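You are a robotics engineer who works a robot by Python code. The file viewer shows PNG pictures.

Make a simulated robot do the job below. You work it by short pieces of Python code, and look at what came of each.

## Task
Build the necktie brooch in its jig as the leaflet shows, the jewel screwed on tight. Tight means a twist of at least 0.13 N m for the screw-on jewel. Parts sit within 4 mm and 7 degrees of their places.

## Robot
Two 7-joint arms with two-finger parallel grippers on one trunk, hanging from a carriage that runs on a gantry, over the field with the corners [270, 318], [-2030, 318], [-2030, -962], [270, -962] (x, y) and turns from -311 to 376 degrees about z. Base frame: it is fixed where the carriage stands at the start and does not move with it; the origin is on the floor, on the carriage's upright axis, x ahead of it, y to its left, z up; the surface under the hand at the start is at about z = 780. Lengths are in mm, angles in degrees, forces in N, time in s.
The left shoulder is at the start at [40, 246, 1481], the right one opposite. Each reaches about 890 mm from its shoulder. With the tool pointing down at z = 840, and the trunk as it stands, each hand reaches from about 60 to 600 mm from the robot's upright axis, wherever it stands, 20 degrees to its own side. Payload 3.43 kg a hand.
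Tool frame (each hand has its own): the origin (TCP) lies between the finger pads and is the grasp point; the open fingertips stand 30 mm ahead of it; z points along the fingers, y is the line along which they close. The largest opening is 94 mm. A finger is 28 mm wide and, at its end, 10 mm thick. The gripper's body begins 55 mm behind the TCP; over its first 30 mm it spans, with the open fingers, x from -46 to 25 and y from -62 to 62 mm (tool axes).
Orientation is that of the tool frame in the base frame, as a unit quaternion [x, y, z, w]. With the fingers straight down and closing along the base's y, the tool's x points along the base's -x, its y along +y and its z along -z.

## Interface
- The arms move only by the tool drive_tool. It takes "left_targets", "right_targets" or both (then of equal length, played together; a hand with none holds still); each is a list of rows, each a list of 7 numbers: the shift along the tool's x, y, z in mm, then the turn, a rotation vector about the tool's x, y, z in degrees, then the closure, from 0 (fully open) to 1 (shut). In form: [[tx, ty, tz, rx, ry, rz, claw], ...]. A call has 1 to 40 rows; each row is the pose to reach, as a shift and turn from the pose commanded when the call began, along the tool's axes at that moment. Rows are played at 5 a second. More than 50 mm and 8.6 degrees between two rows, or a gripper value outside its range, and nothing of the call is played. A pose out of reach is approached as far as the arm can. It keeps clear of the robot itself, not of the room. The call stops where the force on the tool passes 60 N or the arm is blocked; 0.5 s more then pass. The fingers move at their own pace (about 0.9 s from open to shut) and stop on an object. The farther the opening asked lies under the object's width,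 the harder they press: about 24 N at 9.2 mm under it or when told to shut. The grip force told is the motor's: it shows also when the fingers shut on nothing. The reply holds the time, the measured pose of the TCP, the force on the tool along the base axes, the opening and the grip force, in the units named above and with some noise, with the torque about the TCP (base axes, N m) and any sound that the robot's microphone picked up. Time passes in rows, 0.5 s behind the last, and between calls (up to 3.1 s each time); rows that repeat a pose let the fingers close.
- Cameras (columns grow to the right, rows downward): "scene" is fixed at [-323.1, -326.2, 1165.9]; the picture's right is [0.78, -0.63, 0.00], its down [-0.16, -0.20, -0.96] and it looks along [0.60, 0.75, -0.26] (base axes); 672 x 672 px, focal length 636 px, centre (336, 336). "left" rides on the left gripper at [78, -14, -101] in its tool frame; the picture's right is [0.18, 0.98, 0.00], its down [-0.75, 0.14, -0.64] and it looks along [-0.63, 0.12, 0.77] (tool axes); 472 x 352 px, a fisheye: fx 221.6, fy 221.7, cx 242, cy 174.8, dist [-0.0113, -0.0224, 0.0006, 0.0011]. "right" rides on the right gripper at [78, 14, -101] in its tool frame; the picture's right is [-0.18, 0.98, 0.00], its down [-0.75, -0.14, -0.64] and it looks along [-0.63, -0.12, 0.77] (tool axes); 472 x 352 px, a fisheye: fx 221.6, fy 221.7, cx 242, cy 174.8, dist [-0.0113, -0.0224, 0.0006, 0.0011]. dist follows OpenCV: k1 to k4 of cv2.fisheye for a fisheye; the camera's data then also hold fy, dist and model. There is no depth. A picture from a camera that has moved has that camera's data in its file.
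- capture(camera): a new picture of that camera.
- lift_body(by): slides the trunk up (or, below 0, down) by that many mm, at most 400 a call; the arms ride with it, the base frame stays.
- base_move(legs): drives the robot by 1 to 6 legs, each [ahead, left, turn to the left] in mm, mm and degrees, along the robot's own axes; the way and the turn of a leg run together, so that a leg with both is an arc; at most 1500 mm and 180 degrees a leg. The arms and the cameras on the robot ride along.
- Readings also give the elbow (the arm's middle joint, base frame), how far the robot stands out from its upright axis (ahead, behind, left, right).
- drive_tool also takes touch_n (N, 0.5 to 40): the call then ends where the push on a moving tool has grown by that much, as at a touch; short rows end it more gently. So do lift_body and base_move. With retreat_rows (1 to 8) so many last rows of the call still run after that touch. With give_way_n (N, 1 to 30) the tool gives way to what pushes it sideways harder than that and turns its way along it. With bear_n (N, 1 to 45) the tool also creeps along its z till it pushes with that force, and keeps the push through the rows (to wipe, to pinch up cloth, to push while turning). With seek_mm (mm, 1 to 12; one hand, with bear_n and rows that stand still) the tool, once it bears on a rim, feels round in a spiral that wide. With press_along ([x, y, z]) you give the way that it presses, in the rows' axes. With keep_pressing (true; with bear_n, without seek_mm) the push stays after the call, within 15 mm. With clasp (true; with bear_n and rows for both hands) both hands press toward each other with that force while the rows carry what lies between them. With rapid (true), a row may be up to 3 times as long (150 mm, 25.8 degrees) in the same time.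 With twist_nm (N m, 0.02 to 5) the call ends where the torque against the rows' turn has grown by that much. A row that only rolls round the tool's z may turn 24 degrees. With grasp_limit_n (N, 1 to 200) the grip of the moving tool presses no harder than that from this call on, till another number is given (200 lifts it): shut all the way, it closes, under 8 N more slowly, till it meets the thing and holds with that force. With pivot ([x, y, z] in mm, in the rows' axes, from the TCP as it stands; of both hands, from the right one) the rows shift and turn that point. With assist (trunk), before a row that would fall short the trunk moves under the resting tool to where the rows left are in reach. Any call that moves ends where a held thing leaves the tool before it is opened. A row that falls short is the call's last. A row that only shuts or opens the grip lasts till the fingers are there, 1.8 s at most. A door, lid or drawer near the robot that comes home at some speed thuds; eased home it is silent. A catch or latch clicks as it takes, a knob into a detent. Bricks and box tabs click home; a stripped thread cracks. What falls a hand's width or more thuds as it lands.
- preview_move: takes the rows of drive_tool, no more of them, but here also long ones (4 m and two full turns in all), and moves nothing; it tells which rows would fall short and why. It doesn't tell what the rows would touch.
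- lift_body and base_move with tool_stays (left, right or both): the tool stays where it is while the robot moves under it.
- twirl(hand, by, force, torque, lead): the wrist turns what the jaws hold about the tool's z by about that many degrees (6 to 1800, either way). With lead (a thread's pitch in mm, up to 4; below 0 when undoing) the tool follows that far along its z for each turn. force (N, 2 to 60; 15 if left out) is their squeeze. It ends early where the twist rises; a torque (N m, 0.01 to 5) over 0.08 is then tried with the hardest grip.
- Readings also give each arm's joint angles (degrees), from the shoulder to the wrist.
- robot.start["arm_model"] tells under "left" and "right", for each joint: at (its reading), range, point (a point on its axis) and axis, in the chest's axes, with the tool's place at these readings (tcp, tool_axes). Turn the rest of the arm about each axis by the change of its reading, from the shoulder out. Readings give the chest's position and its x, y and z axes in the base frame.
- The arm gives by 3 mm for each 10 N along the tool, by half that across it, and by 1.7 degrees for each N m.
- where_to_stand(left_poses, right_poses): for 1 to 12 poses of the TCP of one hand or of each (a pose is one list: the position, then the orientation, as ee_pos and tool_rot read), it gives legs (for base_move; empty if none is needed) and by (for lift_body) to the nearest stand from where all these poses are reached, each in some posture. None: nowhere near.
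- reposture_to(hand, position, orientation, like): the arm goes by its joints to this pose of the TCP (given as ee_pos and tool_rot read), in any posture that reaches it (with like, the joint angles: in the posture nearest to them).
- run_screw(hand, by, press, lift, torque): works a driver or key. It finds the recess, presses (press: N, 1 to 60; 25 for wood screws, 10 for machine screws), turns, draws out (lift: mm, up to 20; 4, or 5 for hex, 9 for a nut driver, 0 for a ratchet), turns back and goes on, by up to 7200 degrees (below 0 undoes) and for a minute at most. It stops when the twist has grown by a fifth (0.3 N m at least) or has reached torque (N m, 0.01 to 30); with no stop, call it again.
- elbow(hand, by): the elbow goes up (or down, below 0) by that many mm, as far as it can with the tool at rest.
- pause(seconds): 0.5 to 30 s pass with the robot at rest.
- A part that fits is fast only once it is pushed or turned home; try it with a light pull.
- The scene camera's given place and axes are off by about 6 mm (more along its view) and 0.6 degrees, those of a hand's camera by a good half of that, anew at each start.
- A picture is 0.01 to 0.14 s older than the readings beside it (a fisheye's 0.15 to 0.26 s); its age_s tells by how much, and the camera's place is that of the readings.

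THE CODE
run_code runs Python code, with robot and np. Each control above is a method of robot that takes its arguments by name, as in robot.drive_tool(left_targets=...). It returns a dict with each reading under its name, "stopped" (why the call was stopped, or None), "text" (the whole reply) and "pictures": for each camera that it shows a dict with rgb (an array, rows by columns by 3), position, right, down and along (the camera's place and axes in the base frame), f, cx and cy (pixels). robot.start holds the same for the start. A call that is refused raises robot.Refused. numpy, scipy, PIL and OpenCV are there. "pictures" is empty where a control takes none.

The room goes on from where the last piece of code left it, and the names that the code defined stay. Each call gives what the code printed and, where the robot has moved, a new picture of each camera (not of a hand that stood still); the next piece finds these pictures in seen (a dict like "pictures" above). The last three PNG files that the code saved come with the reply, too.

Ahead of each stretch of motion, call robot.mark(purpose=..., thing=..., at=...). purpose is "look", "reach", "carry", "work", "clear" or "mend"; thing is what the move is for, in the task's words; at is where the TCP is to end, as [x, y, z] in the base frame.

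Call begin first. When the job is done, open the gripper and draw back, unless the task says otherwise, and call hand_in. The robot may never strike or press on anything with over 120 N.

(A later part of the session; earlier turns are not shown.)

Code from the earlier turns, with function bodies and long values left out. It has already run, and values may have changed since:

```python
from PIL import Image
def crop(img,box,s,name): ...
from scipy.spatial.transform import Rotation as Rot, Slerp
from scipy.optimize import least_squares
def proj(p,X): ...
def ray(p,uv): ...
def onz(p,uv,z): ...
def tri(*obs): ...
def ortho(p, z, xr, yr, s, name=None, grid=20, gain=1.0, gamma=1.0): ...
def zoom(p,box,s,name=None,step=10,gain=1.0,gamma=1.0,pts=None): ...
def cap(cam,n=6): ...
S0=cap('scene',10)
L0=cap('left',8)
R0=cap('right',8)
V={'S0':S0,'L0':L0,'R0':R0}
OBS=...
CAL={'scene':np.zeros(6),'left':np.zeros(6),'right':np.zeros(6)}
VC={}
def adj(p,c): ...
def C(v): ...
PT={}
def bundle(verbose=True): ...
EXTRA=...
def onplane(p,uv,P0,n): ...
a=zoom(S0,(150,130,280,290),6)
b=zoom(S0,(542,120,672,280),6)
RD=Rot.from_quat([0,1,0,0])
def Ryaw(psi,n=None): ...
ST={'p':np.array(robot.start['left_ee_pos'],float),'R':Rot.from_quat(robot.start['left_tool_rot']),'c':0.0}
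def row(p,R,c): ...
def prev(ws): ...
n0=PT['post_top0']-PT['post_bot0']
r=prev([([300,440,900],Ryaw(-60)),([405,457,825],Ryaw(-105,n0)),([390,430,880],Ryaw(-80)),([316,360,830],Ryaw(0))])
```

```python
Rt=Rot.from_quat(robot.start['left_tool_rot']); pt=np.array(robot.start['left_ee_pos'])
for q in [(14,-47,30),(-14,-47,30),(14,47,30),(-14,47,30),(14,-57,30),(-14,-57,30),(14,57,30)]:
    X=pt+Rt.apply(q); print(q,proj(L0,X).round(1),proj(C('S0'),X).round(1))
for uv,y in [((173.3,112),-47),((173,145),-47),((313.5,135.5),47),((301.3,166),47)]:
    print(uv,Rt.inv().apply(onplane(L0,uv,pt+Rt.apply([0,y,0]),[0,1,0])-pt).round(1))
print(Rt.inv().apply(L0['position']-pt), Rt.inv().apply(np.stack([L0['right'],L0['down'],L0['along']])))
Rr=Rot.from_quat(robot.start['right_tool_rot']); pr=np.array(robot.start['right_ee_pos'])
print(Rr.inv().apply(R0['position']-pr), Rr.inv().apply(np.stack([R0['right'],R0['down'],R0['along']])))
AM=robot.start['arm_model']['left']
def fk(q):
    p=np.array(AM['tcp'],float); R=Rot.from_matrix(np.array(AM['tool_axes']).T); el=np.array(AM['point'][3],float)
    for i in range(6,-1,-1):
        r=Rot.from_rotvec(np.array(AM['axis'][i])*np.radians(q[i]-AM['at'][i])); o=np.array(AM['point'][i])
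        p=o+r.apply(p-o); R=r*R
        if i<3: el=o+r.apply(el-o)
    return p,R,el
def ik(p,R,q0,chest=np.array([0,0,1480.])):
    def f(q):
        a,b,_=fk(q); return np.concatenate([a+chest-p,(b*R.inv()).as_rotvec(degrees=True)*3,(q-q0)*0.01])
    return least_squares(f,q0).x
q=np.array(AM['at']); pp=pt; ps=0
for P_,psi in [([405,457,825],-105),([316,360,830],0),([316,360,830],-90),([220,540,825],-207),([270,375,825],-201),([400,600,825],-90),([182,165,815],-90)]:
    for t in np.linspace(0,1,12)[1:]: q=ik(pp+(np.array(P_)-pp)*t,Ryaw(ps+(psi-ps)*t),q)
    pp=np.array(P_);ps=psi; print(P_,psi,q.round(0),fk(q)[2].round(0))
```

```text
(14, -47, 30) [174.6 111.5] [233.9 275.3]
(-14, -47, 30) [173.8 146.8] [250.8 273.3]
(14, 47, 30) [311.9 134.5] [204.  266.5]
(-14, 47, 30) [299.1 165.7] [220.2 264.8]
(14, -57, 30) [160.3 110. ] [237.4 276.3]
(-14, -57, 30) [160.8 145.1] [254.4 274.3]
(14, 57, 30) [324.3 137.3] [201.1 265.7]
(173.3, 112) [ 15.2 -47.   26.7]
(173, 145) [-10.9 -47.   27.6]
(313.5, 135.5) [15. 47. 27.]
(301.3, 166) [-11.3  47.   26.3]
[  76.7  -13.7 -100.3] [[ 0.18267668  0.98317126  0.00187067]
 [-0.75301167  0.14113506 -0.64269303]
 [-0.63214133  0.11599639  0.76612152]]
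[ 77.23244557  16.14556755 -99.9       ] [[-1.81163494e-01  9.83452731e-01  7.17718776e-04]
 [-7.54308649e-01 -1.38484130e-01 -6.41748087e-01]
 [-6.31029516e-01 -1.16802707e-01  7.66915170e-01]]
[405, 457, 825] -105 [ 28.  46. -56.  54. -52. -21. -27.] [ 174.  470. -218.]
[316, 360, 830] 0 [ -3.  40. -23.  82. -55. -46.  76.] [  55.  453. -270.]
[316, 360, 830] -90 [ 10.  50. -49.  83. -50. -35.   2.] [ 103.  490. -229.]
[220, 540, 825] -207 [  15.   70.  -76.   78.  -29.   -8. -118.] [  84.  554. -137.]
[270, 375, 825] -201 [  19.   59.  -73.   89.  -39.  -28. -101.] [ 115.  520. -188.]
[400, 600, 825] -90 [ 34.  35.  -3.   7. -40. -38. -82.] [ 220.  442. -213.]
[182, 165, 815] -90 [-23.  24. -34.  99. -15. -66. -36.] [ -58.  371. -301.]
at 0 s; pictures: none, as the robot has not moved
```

```python
from scipy.interpolate import PchipInterpolator
ST.update(psi=0.0,n=np.array([0,0,1.]),o=94.0)
LAST={}
def show(r):
    LAST['r']=r
    p=np.array(r['left_ee_pos']);R=Rot.from_quat(r['left_tool_rot'])
    print('stopped',r['stopped'],'| t',r['clock'],'pos',p,'err',(p-ST['p']).round(1),'rot err',(R*ST['R'].inv()).as_rotvec(degrees=True).round(2),'F',r['left_ft_force'],'T',r['left_torque'],'open',r['left_opening'],'grip',r['left_grasp_force'],'q',r['left_joint angles'],'elbow',r['left_elbow'],'chest',r['chest position'])
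    for k in r:
        if k not in robot.start and k!='text': print('  ',k,':',r[k])
def W(p=None,psi=None,n=None,o=None): return dict(p=p,psi=psi,n=n,o=o)
def plan(ws,v=36,w=7.6):
    cur=np.array([*ST['p'],ST['psi'],ST['n'][0]/ST['n'][2],ST['n'][1]/ST['n'][2],ST['o']]); K=[cur]
    for a in ws:
        k=K[-1].copy()
        if a['p'] is not None: k[:3]=a['p']
        if a['psi'] is not None: k[3]=a['psi']
        if a['n'] is not None: k[4]=a['n'][0]/a['n'][2];k[5]=a['n'][1]/a['n'][2]
        if a['o'] is not None: k[6]=a['o']
        K.append(k)
    K=np.array(K); RR=lambda k:Ryaw(k[3],[k[4],k[5],1])
    d=[max(np.linalg.norm(b[:3]-a[:3])/v,np.hypot(b[3]-a[3],np.degrees(np.linalg.norm(b[4:6]-a[4:6])))/w,1.0) for a,b in zip(K,K[1:])]
    T=np.concatenate([[0],np.cumsum(d)]); f=PchipInterpolator(T,K,axis=0)
    tt=np.linspace(0,T[-1],400); kk=f(tt)
    ds=np.maximum(np.maximum(np.linalg.norm(np.diff(kk[:,:3],axis=0),axis=1)/v,np.hypot(np.diff(kk[:,3]),np.degrees(np.linalg.norm(np.diff(kk[:,4:6],axis=0),axis=1)))/w),0.5*np.diff(tt))
    s=np.concatenate([[0],np.cumsum(ds)])
    N=int(np.ceil(s[-1]+0.9)); wts=np.ones(N); wts[0]=0.6; wts[-1]=0.5
    ks=f(np.interp(np.cumsum(wts)/wts.sum()*s[-1],s,tt)); ks[-1]=K[-1]
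    return [row(k[:3],RR(k),np.clip(1-k[6]/94,0,1)) for k in ks],ks
def setST(k):
    n=np.array([k[4],k[5],1]);ST.update(p=np.array(k[:3]),psi=float(k[3]),n=n/np.linalg.norm(n),R=Ryaw(k[3],n),o=float(k[6]))
def sync(r):
    R=Rot.from_quat(r['left_tool_rot']); n=-R.apply([0,0,1])
    dpsi=-(Ryaw(ST['psi'],n).inv()*R).as_rotvec(degrees=True)[2]
    ST.update(p=np.array(r['left_ee_pos'],float),R=R,n=n,psi=ST['psi']+dpsi)
def go(*ws,v=36,w=7.6,hold=0,**kw):
    rows,ks=plan(ws,v,w); rows=rows+[rows[-1]]*hold
    assert len(rows)<=40,len(rows)
    pv=robot.preview_move(left_targets=rows)
    if 'every row is in reach' not in pv['text']: print('PREVIEW',pv['text']); raise RuntimeError('reach')
    r=robot.drive_tool(left_targets=rows,**kw); setST(ks[-1]); print(len(rows),'rows',end=' '); show(r)
    if r['stopped']: sync(r)
    return r
def snap(name,cam='left',n=5):
    V[name]=cap(cam,n); V[name]['tcp']=np.array(LAST['r']['left_ee_pos']); V[name]['Rt']=Rot.from_quat(LAST['r']['left_tool_rot']); V[name]['cmd']=ST['p'].copy(); return V[name]
robot.mark(purpose='reach',thing='back plate with post',at=[405,456,825])
r=go(W([265,470,945],-45,o=70))
snap('L1'); zoom(V['L1'],(0,0,472,260),3.2,'a.png',step=20)
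print(V['L1']['Rt'].inv().apply(V['L1']['position']-V['L1']['tcp']))
```

```text
7 rows stopped None | t 2.2 pos [264.8 470.2 944.5] err [-0.2  0.2 -0.5] rot err [ 0.15  0.06 -0.03] F [0.3, 0.1, -0.1] T [0.02, -0.02, -0.01] open 69.3 grip 0.1 q [-11.2, 73.9, -27.6, 102.9, -54.6, -23.7, 52.7] elbow [46.1, 568.1, 1370.0] chest [0.2, -0.3, 1479.7]
   left joints allow a turn about the tool's z of : [230.0, -140.0]
[  77.61282951  -14.63722971 -100.41344632]
at 2 s; pictures: scene, left, a.png
```

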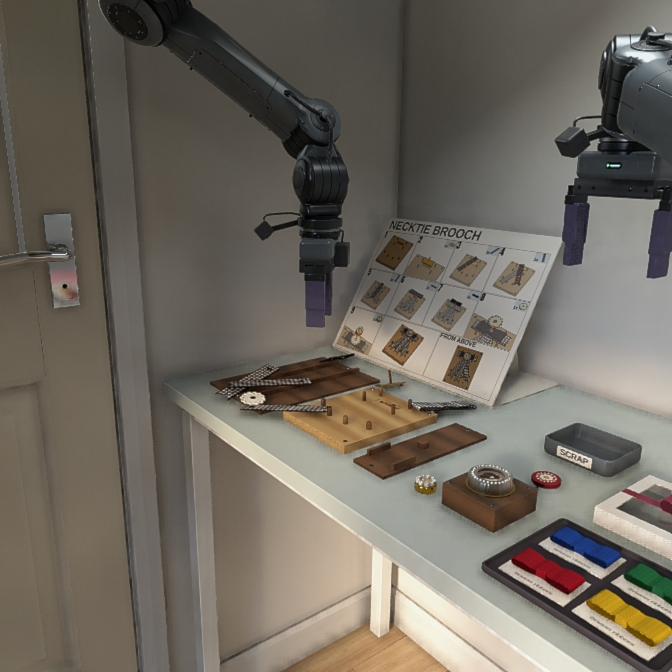

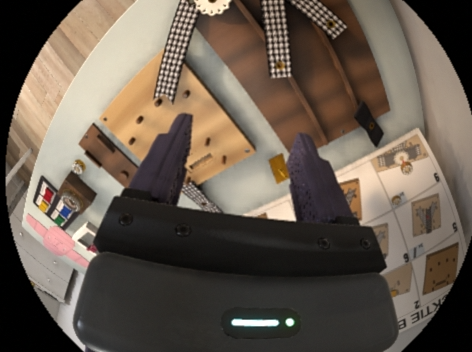

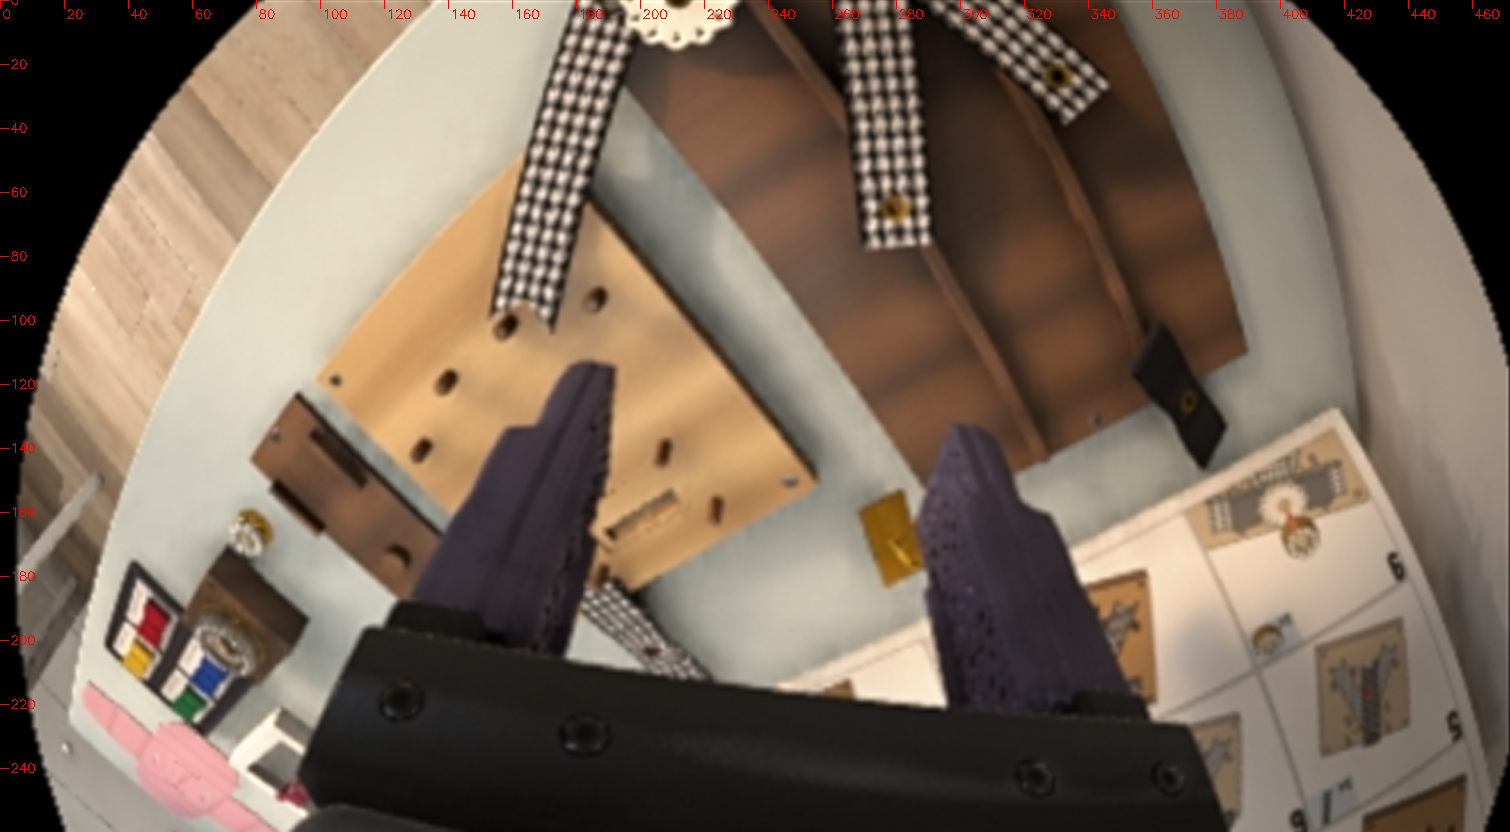

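```python
L1=V['L1']
zoom(L1,(90,80,260,195),9,'a.png')
zoom(L1,(255,90,400,195),10,'b.png',gamma=0.7)
zoom(L1,(250,0,360,90),12,'c.png',gamma=0.8)
print({n:proj(C('L1'),PT[n]).round(1).tolist() for n in PT})
```

```text
{'jig_scr_nr': [104.1, 118.5], 'jig_scr_fr': [178.2, 189.6], 'jig_scr_fl': [246.2, 150.4], 'sb_scr_n': [85.6, 136.4], 'sb_scr_f': [161.3, 205.5], 'sb_fl': [175.2, 201.6], 'sb_fr': [155.3, 212.5], 'sb_nr': [77.1, 143.6], 'sb_nl': [90.9, 123.2], 'bb_fr': [292.1, 160.1], 'bb_fl': [389.2, 110.2], 'bb_nl': [307.9, -52.7], 'pegA_top': [130.3, 142.1], 'pegB_top': [137.8, 120.8], 'pegE_top': [170.3, 167.9], 'lace0': [210.6, -1.4], 'tB_hole': [328.9, 22.7], 'tB_tipR': [227.6, -33.6], 'tB_tipL': [241.8, -49.0], 'tA_hole': [279.0, 65.2], 'tC_cornN': [183.9, -12.1], 'post_top0': [285.3, 177.8], 'post_bot0': [277.6, 169.0], 'cb_hole': [203.2, 203.5], 'leaf_br': [213.7, 227.9]}
at 2 s; pictures: a.png, b.png, c.png
```

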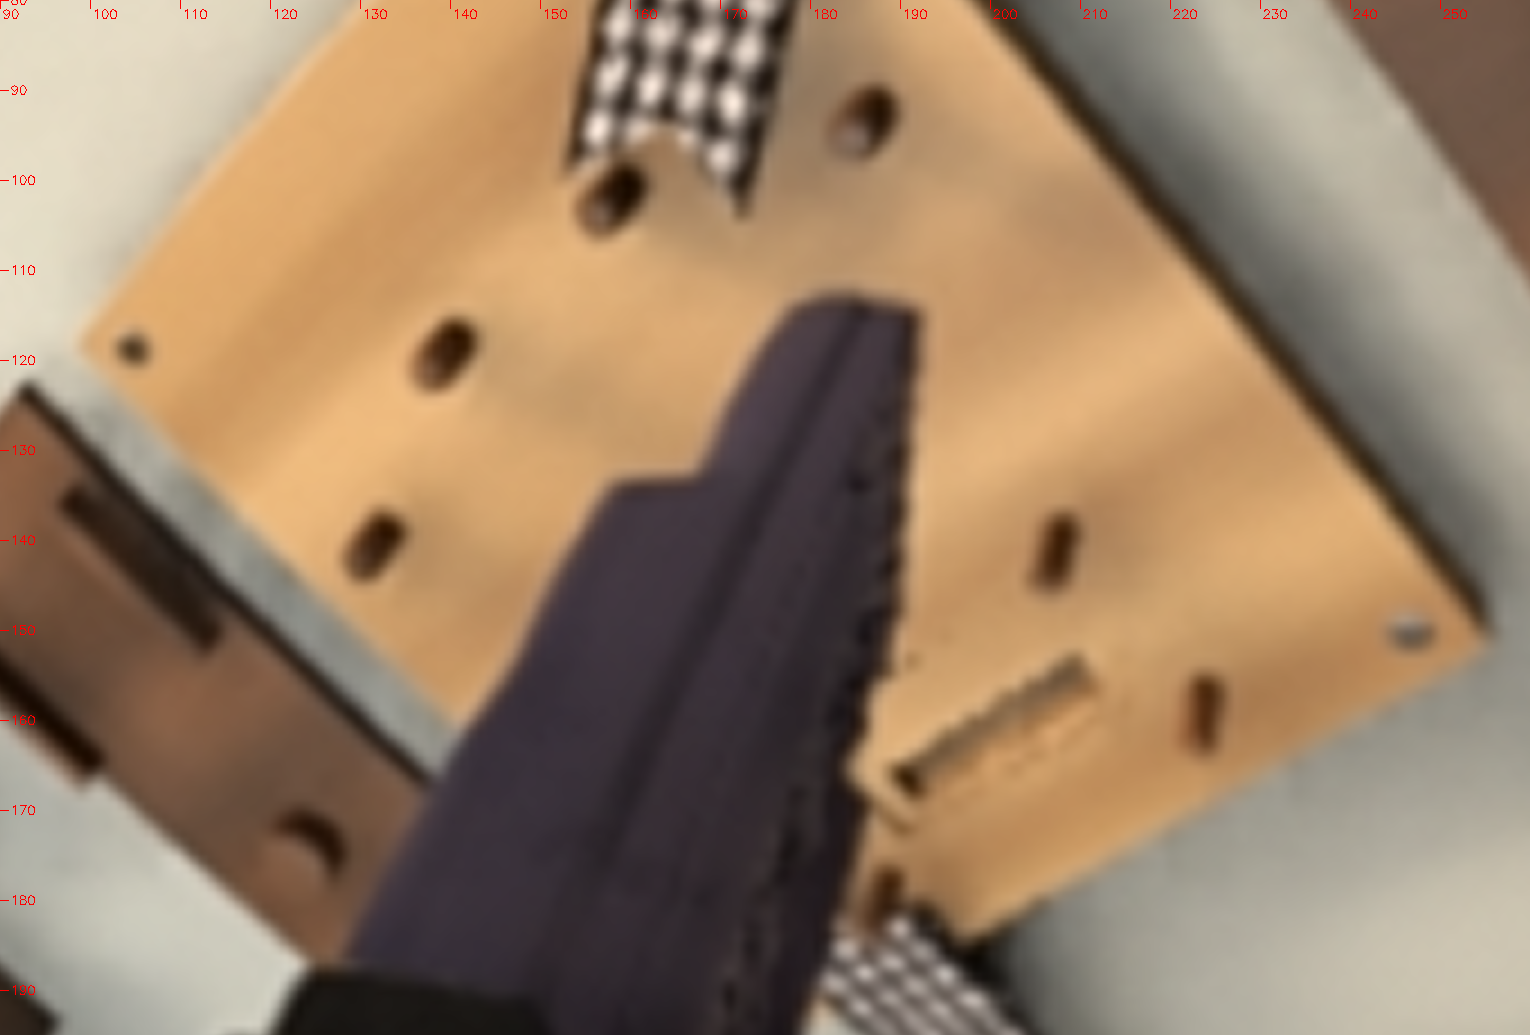

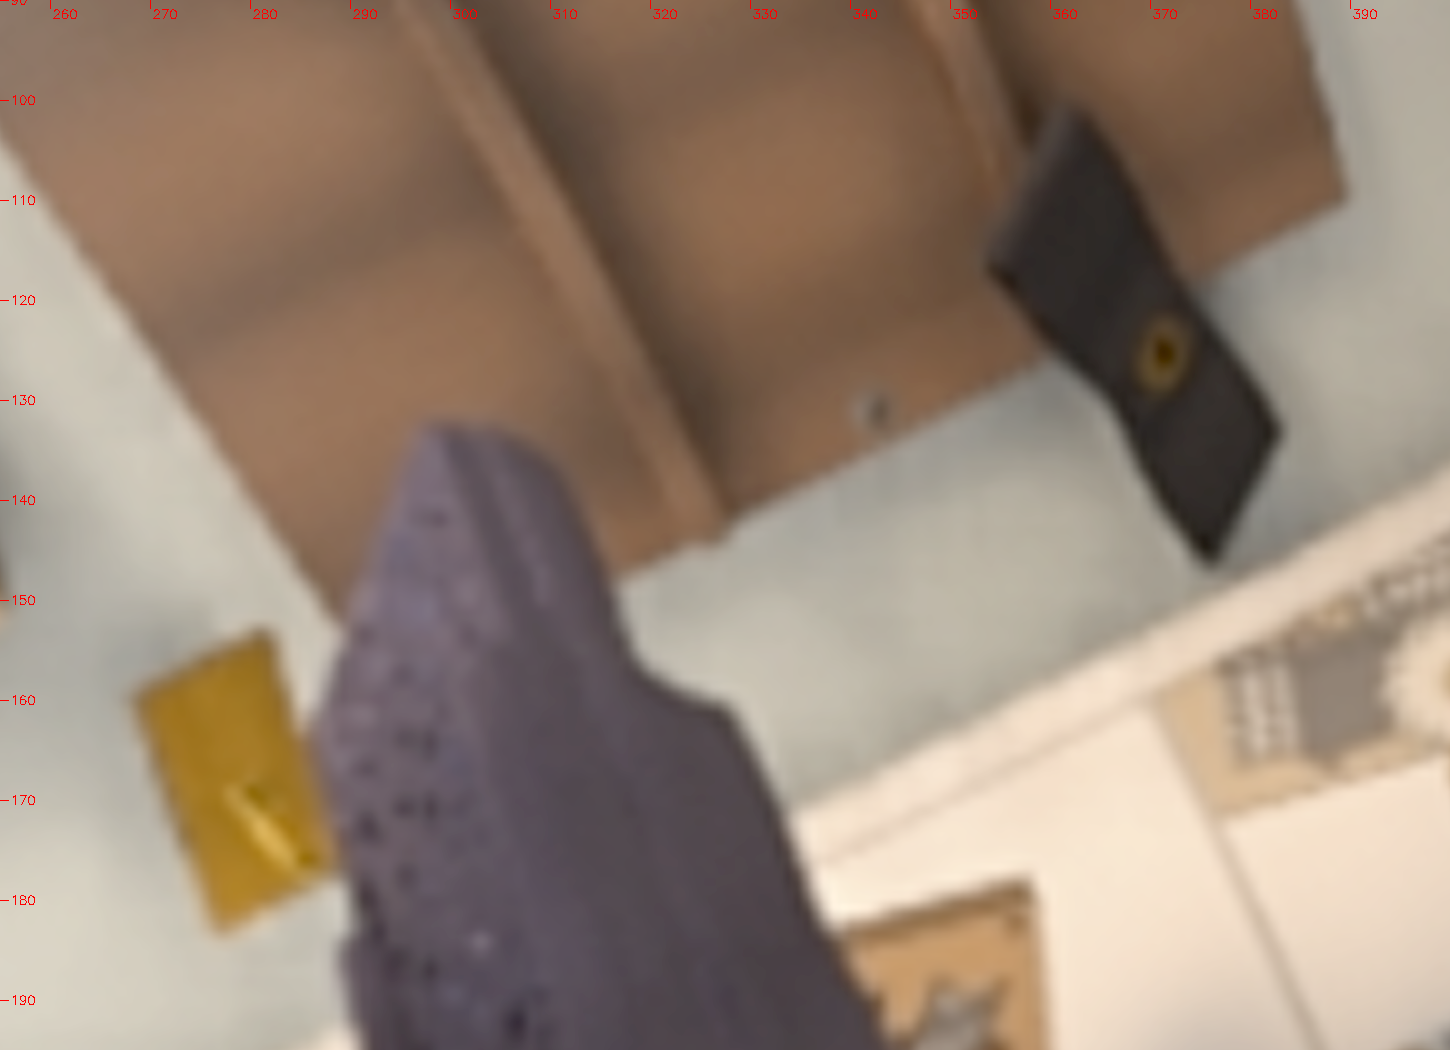

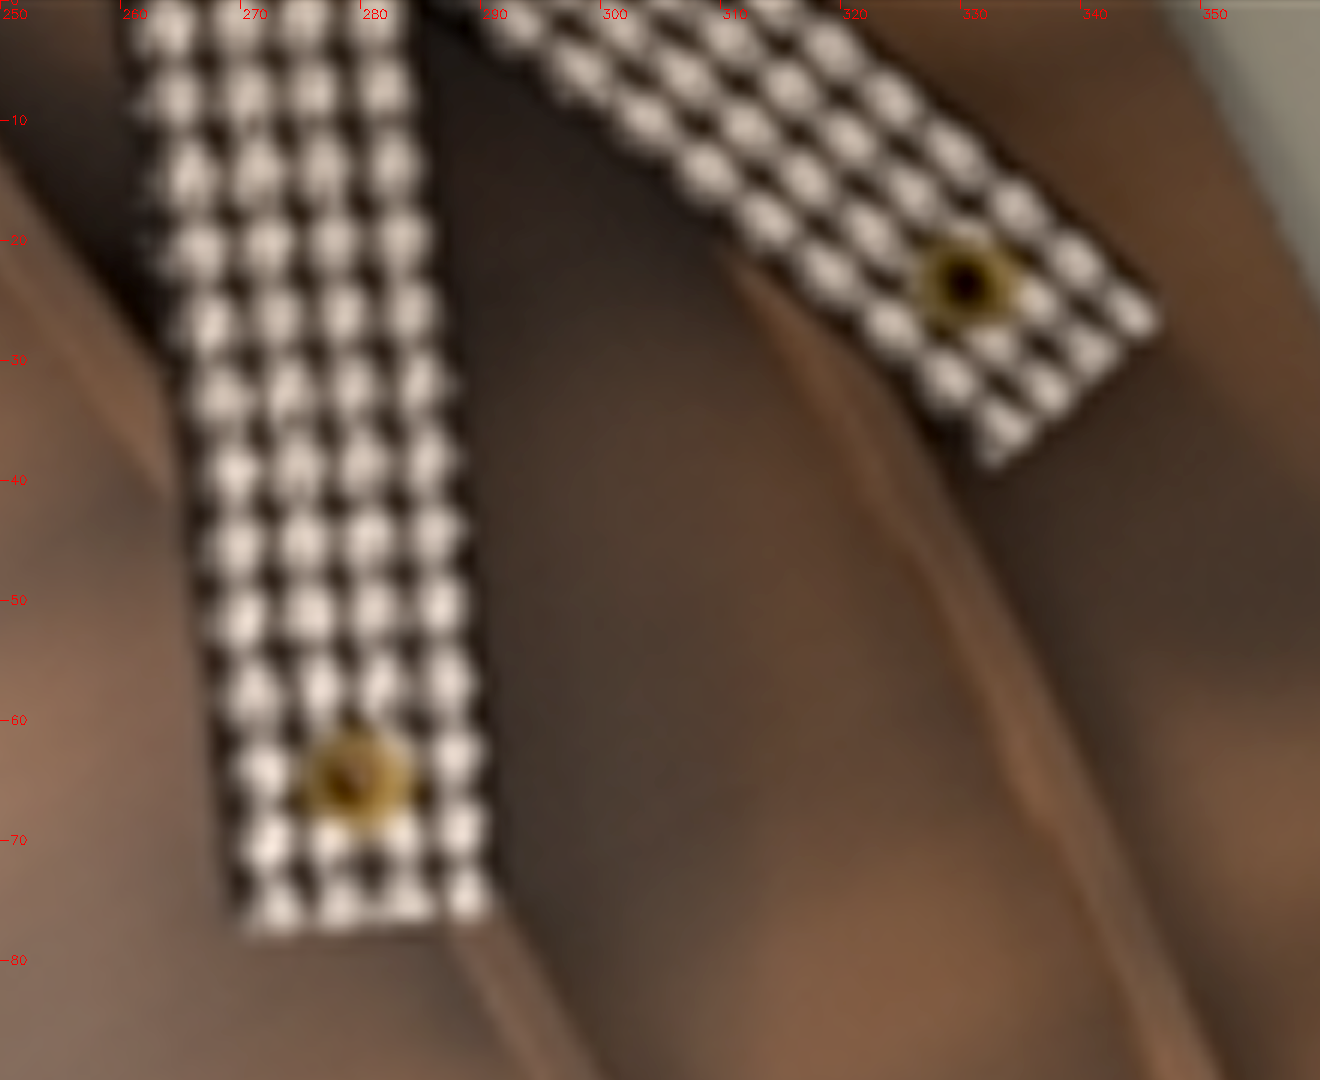

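```python
def add(v,**k):
    for n,uv in k.items(): OBS.setdefault(n,{})[v]=uv
add('L1',jig_scr_nr=(104.7,118.8),jig_scr_fl=(246.7,150.1),pegA_top=(130.4,142.3),pegB_top=(138.3,121),bb_fl=(389.9,110.1),tB_hole=(330.4,23.5),tA_hole=(279.9,65.1),post_top0=(285.3,176.6),post_bot0=(279,168.9),
 bp_a=(268.1,159.6),bp_b=(281.7,152.4),bp_c=(276.6,184),kb_hole=(371.2,125.3),kb_fr=(376.3,147),kb_fl=(383.3,133),kb_nr=(353.5,116.3),kb_nl=(362.2,99.7),bb_scr_f=(342,130.8),
 pegC_top=(156.6,103.5),pegD_top=(185.3,94.7),pegF_top=(206.6,143.7),pegH_top=(223.3,162),tC_tipF=(172.5,104.3),tC_tipN=(152.6,100.5))
add('L0',bp_a=(180.6,178.4),bp_b=(191.8,179.3),bp_c=(175.7,193.7),kb_hole=(251.5,199.5),kb_fr=(247,211.3),kb_fl=(257,206.5),kb_nr=(244.3,189.8),kb_nl=(255.3,185),bb_scr_f=(232.7,190.8),pegC_top=(147.3,109.3))
add('S0',bb_scr_f=(347.4,368),pegC_top=(329,408),pegD_top=(323,400.5),pegF_top=(363.8,392.2),pegH_top=(380.4,387.3),tC_tipN=(327,410.8))
add('R0',pegF_top=(408.6,21),pegH_top=(409.8,37.2))
bundle()
ax=PT['bp_c']-PT['bp_a']; ay=PT['bp_b']-PT['bp_a']; nn=np.cross(ax,ay); print(np.linalg.norm(ax),np.linalg.norm(ay),nn/np.linalg.norm(nn),np.degrees(np.arctan2(ax[1],ax[0])))
n0=PT['post_top0']-PT['post_bot0']; print(np.linalg.norm(n0),n0/np.linalg.norm(n0))
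n0=np.array([0.08,0.30,0.95]); n0/=np.linalg.norm(n0)
r=go(W(PT['post_bot0']+n0*(30+45),-104,n0,o=40))
snap('L2'); zoom(V['L2'],(0,0,472,260),3.2,'a.png',step=20)
```

```text
scene [ 0.29  1.42  3.98 -0.41 -0.61 -0.59] +- [2.57 2.71 3.91 0.14 0.15 0.15]
left [-0.11  1.16  2.11 -0.11  0.06  0.07] +- [1.39 1.6  1.95 0.15 0.17 0.15]
right [-0.78 -0.32 -2.04  0.06 -0.12  0.11] +- [1.59 1.78 2.3  0.22 0.2  0.18]
jig_scr_nr [179.5 294.4 793.6] [1.1 1.1 2.6] {'S0': [0.1, 0.1], 'L0': [0.1, 0.1], 'L1': [-0.1, -0.2]}
jig_scr_fr [341.5 293.6 793.6] [1.5 1.2 2.6] {'S0': [-0.2, -0.1], 'R0': [-0.1, 0.1], 'L0': [-0.3, 0.1]}
jig_scr_fl [341.9 424.8 793.6] [1.5 1.3 2.6] {'S0': [-0.1, -0.1], 'R0': [-0.4, 0.1], 'L0': [0.1, -0.3], 'L1': [0.0, 0.1]}
sb_scr_n [171.6 230.9 785.5] [1.1 1.3 2.6] {'S0': [0.1, -0.1], 'L0': [0.0, -0.1]}
sb_scr_f [356.1 229.5 785.5] [1.6 1.3 2.6] {'S0': [0.1, 0.4], 'L0': [-0.2, 0.4], 'R0': [0.4, -0.2]}
sb_fl [364.2 259.5 784.6] [1.6 1.3 2.6] {'S0': [0.1, -0.0], 'R0': [-0.1, -0.0], 'L0': [0.3, -0.1]}
sb_fr [363.7 200.8 784.3] [1.6 1.3 2.7] {'S0': [0.4, -0.1], 'R0': [0.2, -0.2], 'L0': [0.2, -0.3]}
sb_nr [165.9 200.9 784.5] [1.2 1.3 2.6] {'S0': [-0.0, -0.1], 'L0': [-0.1, -0.0]}
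sb_nl [165.7 259.8 784.3] [1.1 1.2 2.6] {'S0': [-0.0, 0.0], 'L0': [-0.0, 0.1]}
bb_fr [398.2 468.6 785.7] [1.8 1.6 2.8] {'S0': [0.2, -0.0], 'L0': [0.1, -0.2], 'R0': [0.2, -0.0]}
bb_fl [400.9 637.8 785.7] [2.  2.2 2.9] {'S0': [0.0, -0.1], 'L0': [0.2, -0.1], 'L1': [-0.1, 0.1]}
bb_nl [151.7 637.6 785.7] [1.4 1.9 2.8] {'S0': [-0.2, 0.0], 'L0': [-0.1, 0.2]}
pegA_top [231.6 305.7 802.8] [1.1 1.1 2.5] {'S0': [0.0, -0.1], 'L0': [-0.2, -0.1], 'L1': [0.1, -0.1]}
pegB_top [217.6 341.1 803.3] [1.1 1.1 2.5] {'S0': [0.1, -0.0], 'L0': [-0.0, 0.0], 'L1': [0.0, -0.1]}
pegE_top [297.3 326.  806.9] [1.4 1.2 2.6] {'S0': [0.1, 0.1], 'L0': [0.0, 0.0], 'R0': [0.1, -0.1]}
lace0 [159.7 504.2 796.5] [1.2 1.3 2.7] {'S0': [0.0, -0.0], 'L0': [0.0, -0.0]}
tB_hole [248.  595.8 803. ] [1.4 1.8 2.9] {'S0': [0.3, 0.0], 'L0': [0.2, 0.2], 'L1': [-0.1, -0.2]}
tB_tipR [133.8 542.7 785.6] [1.3 1.5 2.8] {'S0': [-0.0, 0.0], 'L0': [-0.0, 0.0]}
tB_tipL [125.7 566.7 791.8] [1.3 1.5 2.8] {'S0': [0.2, -0.0], 'L0': [0.1, -0.2]}
tA_hole [265.5 520.5 797.1] [1.3 1.4 2.8] {'S0': [-0.2, 0.1], 'L0': [-0.0, 0.1], 'L1': [-0.0, 0.1]}
tC_cornN [127.4 490.  789. ] [1.2 1.3 2.7] {'S0': [-0.2, 0.0], 'L0': [-0.1, 0.1]}
post_top0 [402.8 450.1 808.2] [1.8 1.4 2.7] {'S0': [-0.1, -0.0], 'L0': [0.1, -0.9], 'R0': [-0.1, -0.2], 'L1': [0.3, 0.6]}
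post_bot0 [401.1 443.1 785.6] [1.8 1.4 2.8] {'S0': [0.0, 0.1], 'L0': [0.2, 0.1], 'R0': [0.3, 0.3], 'L1': [-0.3, -0.1]}
cb_hole [388.8 306.7 793.6] [1.8 1.5 2.8] {'S0': [-0.1, -0.1], 'R0': [-0.2, 0.1]}
leaf_br [460.6 269.  784.4] [2.2 1.7 2.9] {'S0': [-0.4, -0.1], 'R0': [-0.6, 0.3]}
bp_a [378.2 438.  784.5] [4.1 1.9 5.6] {'L1': [-0.1, 0.1], 'L0': [0.1, -0.1]}
bp_b [381.1 460.4 779.9] [4.4 1.7 6.1] {'L1': [0.2, -0.2], 'L0': [-0.5, 0.1]}
bp_c [424.5 426.4 787.8] [6.1 2.4 6.8] {'L1': [0.0, -0.1], 'L0': [-0.1, 0.0]}
kb_hole [400.5 595.8 796.3] [5.3 2.6 6.4] {'L1': [-0.0, -0.0], 'L0': [0.0, 0.0]}
kb_fr [445.3 595.2 793.3] [8.1 3.1 8.2] {'L1': [-0.1, -0.0], 'L0': [0.1, 0.1]}
kb_fl [437.4 617.8 781.5] [6.8 3.2 7.4] {'L1': [-0.1, -0.0], 'L0': [0.1, 0.1]}
kb_nr [369.7 573.5 801. ] [4.2 2.1 5.7] {'L1': [0.1, -0.0], 'L0': [-0.1, -0.1]}
kb_nl [354.7 594.  798.9] [3.5 2.3 5.2] {'L1': [-0.1, 0.0], 'L0': [0.1, 0.1]}
bb_scr_f [393.  552.9 785.4] [1.9 1.8 2.9] {'L1': [-0.1, -0.1], 'L0': [0.1, 0.3], 'S0': [-0.0, 0.0]}
pegC_top [217.  379.2 804.4] [1.1 1.1 2.6] {'L1': [0.0, -0.2], 'L0': [-0.2, 0.2], 'S0': [-0.1, 0.1]}
pegD_top [231.7 413.4 802.3] [1.1 1.2 2.6] {'L1': [-0.0, -0.0], 'S0': [0.0, -0.0]}
pegF_top [297.2 393.4 807. ] [1.3 1.2 2.6] {'L1': [0.0, 0.1], 'S0': [-0.0, 0.1], 'R0': [0.1, -0.1]}
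pegH_top [332.3 393.5 807.4] [1.4 1.2 2.6] {'L1': [0.1, 0.2], 'S0': [-0.1, 0.1], 'R0': [0.0, -0.2]}
tC_tipN [211.2 376.5 802.3] [1.1 1.1 2.6] {'L1': [0.0, 0.1], 'S0': [-0.1, 0.0]}
47.79588429801547 23.051283174321878 [-0.0182867   0.20485178  0.97862217] -14.023023705020972
23.690403002556437 [0.07303628 0.2969171  0.95210605]
10 rows stopped None | t 5.0 pos [408.2 467.  857. ] err [1.1 1.4 0.1] rot err [ 0.01 -0.08 -0.14] F [-0.1, -0.1, 0.0] T [0.0, -0.04, -0.01] open 39.2 grip 0.0 q [36.3, 41.4, -52.3, 31.8, -67.6, -2.1, -40.0] elbow [218.2, 452.4, 1275.5] chest [0.1, -0.3, 1479.7]
   left joints allow a turn about the tool's z of : [190.0, -360.0]
at 5 s; pictures: scene, left, a.png
```

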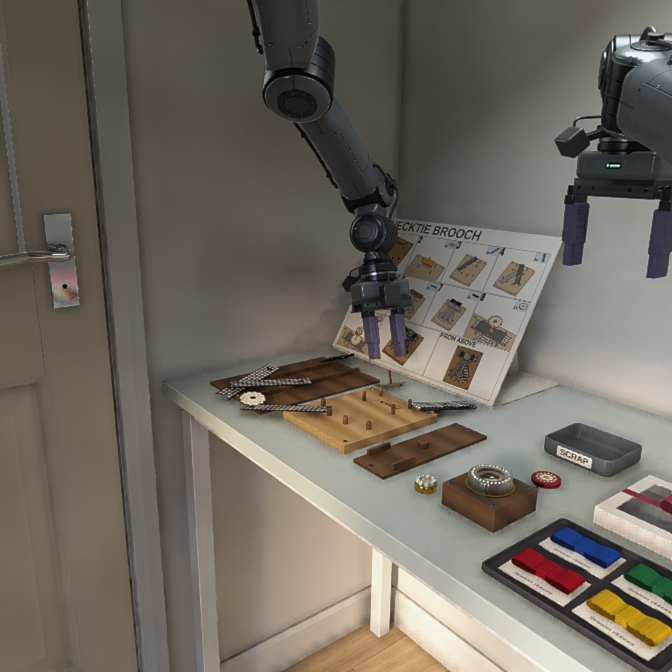

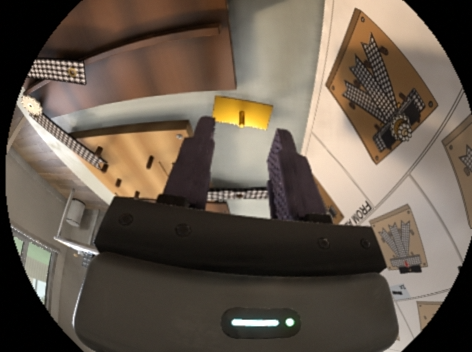

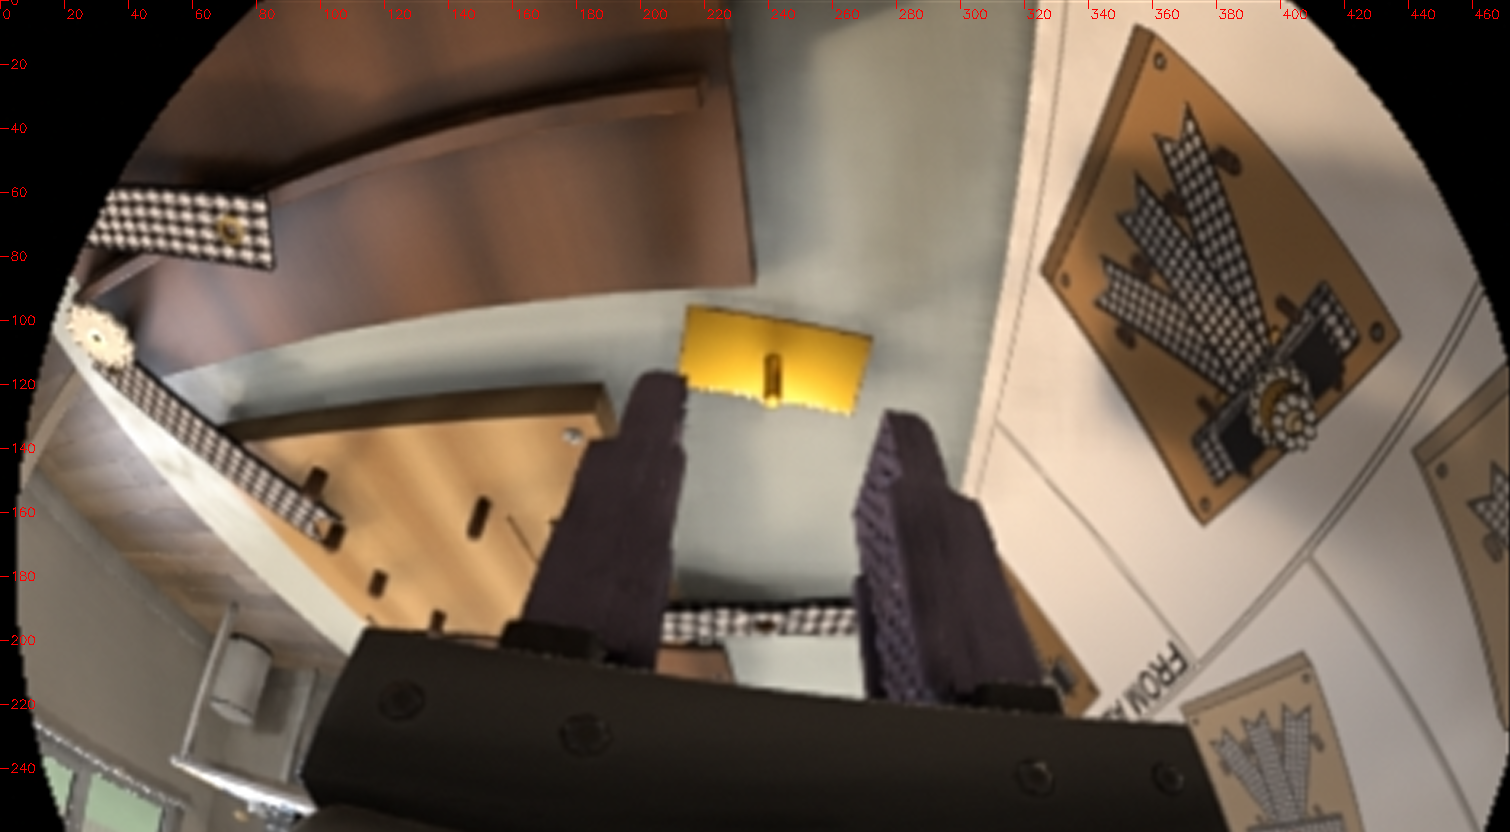

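```python
L2=V['L2']
zoom(L2,(170,75,300,175),11,'a.png')
zoom(L2,(15,50,175,205),8,'b.png')
zoom(L2,(320,0,450,170),7,'c.png',gamma=0.7)
print({n:proj(C('L2'),PT[n]).round(1).tolist() for n in PT})
print(L2['Rt'].inv().apply(L2['position']-L2['tcp']),ST['R'].inv().apply(L2['position']-ST['p']))
```

```text
{'jig_scr_nr': [114.6, 192.7], 'jig_scr_fr': [205.7, 197.7], 'jig_scr_fl': [178.0, 134.8], 'sb_scr_n': [129.7, 204.4], 'sb_scr_f': [222.9, 210.8], 'sb_fl': [225.2, 202.8], 'sb_fr': [229.5, 216.5], 'sb_nr': [134.6, 210.1], 'sb_nl': [120.1, 196.8], 'bb_fr': [233.0, 88.4], 'bb_fl': [212.3, -113.4], 'bb_nl': [-3.6, 24.8], 'pegA_top': [134.7, 196.1], 'pegB_top': [115.9, 184.3], 'pegE_top': [167.4, 194.3], 'lace0': [28.8, 105.5], 'tB_hole': [28.4, 17.3], 'tB_tipR': [13.6, 82.9], 'tB_tipL': [2.2, 75.3], 'tA_hole': [70.5, 70.5], 'tC_cornN': [27.6, 113.4], 'post_top0': [238.7, 124.8], 'post_bot0': [239.2, 112.3], 'cb_hole': [237.9, 194.4], 'leaf_br': [288.2, 201.4], 'bp_a': [214.2, 116.3], 'bp_b': [214.3, 93.2], 'bp_c': [266.5, 127.6], 'kb_hole': [213.8, -74.1], 'kb_fr': [301.0, -72.9], 'kb_fl': [281.2, -96.1], 'kb_nr': [160.2, -32.9], 'kb_nl': [133.1, -50.3], 'bb_scr_f': [211.5, -15.4], 'pegC_top': [101.4, 170.2], 'pegD_top': [96.1, 152.5], 'pegF_top': [146.4, 165.3], 'pegH_top': [175.3, 165.6], 'tC_tipN': [100.0, 170.0]}
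[  77.16812169  -12.97720983 -100.64319659] [  78.66525853  -12.05200912 -101.25444651]
at 5 s; pictures: a.png, b.png, c.png
```

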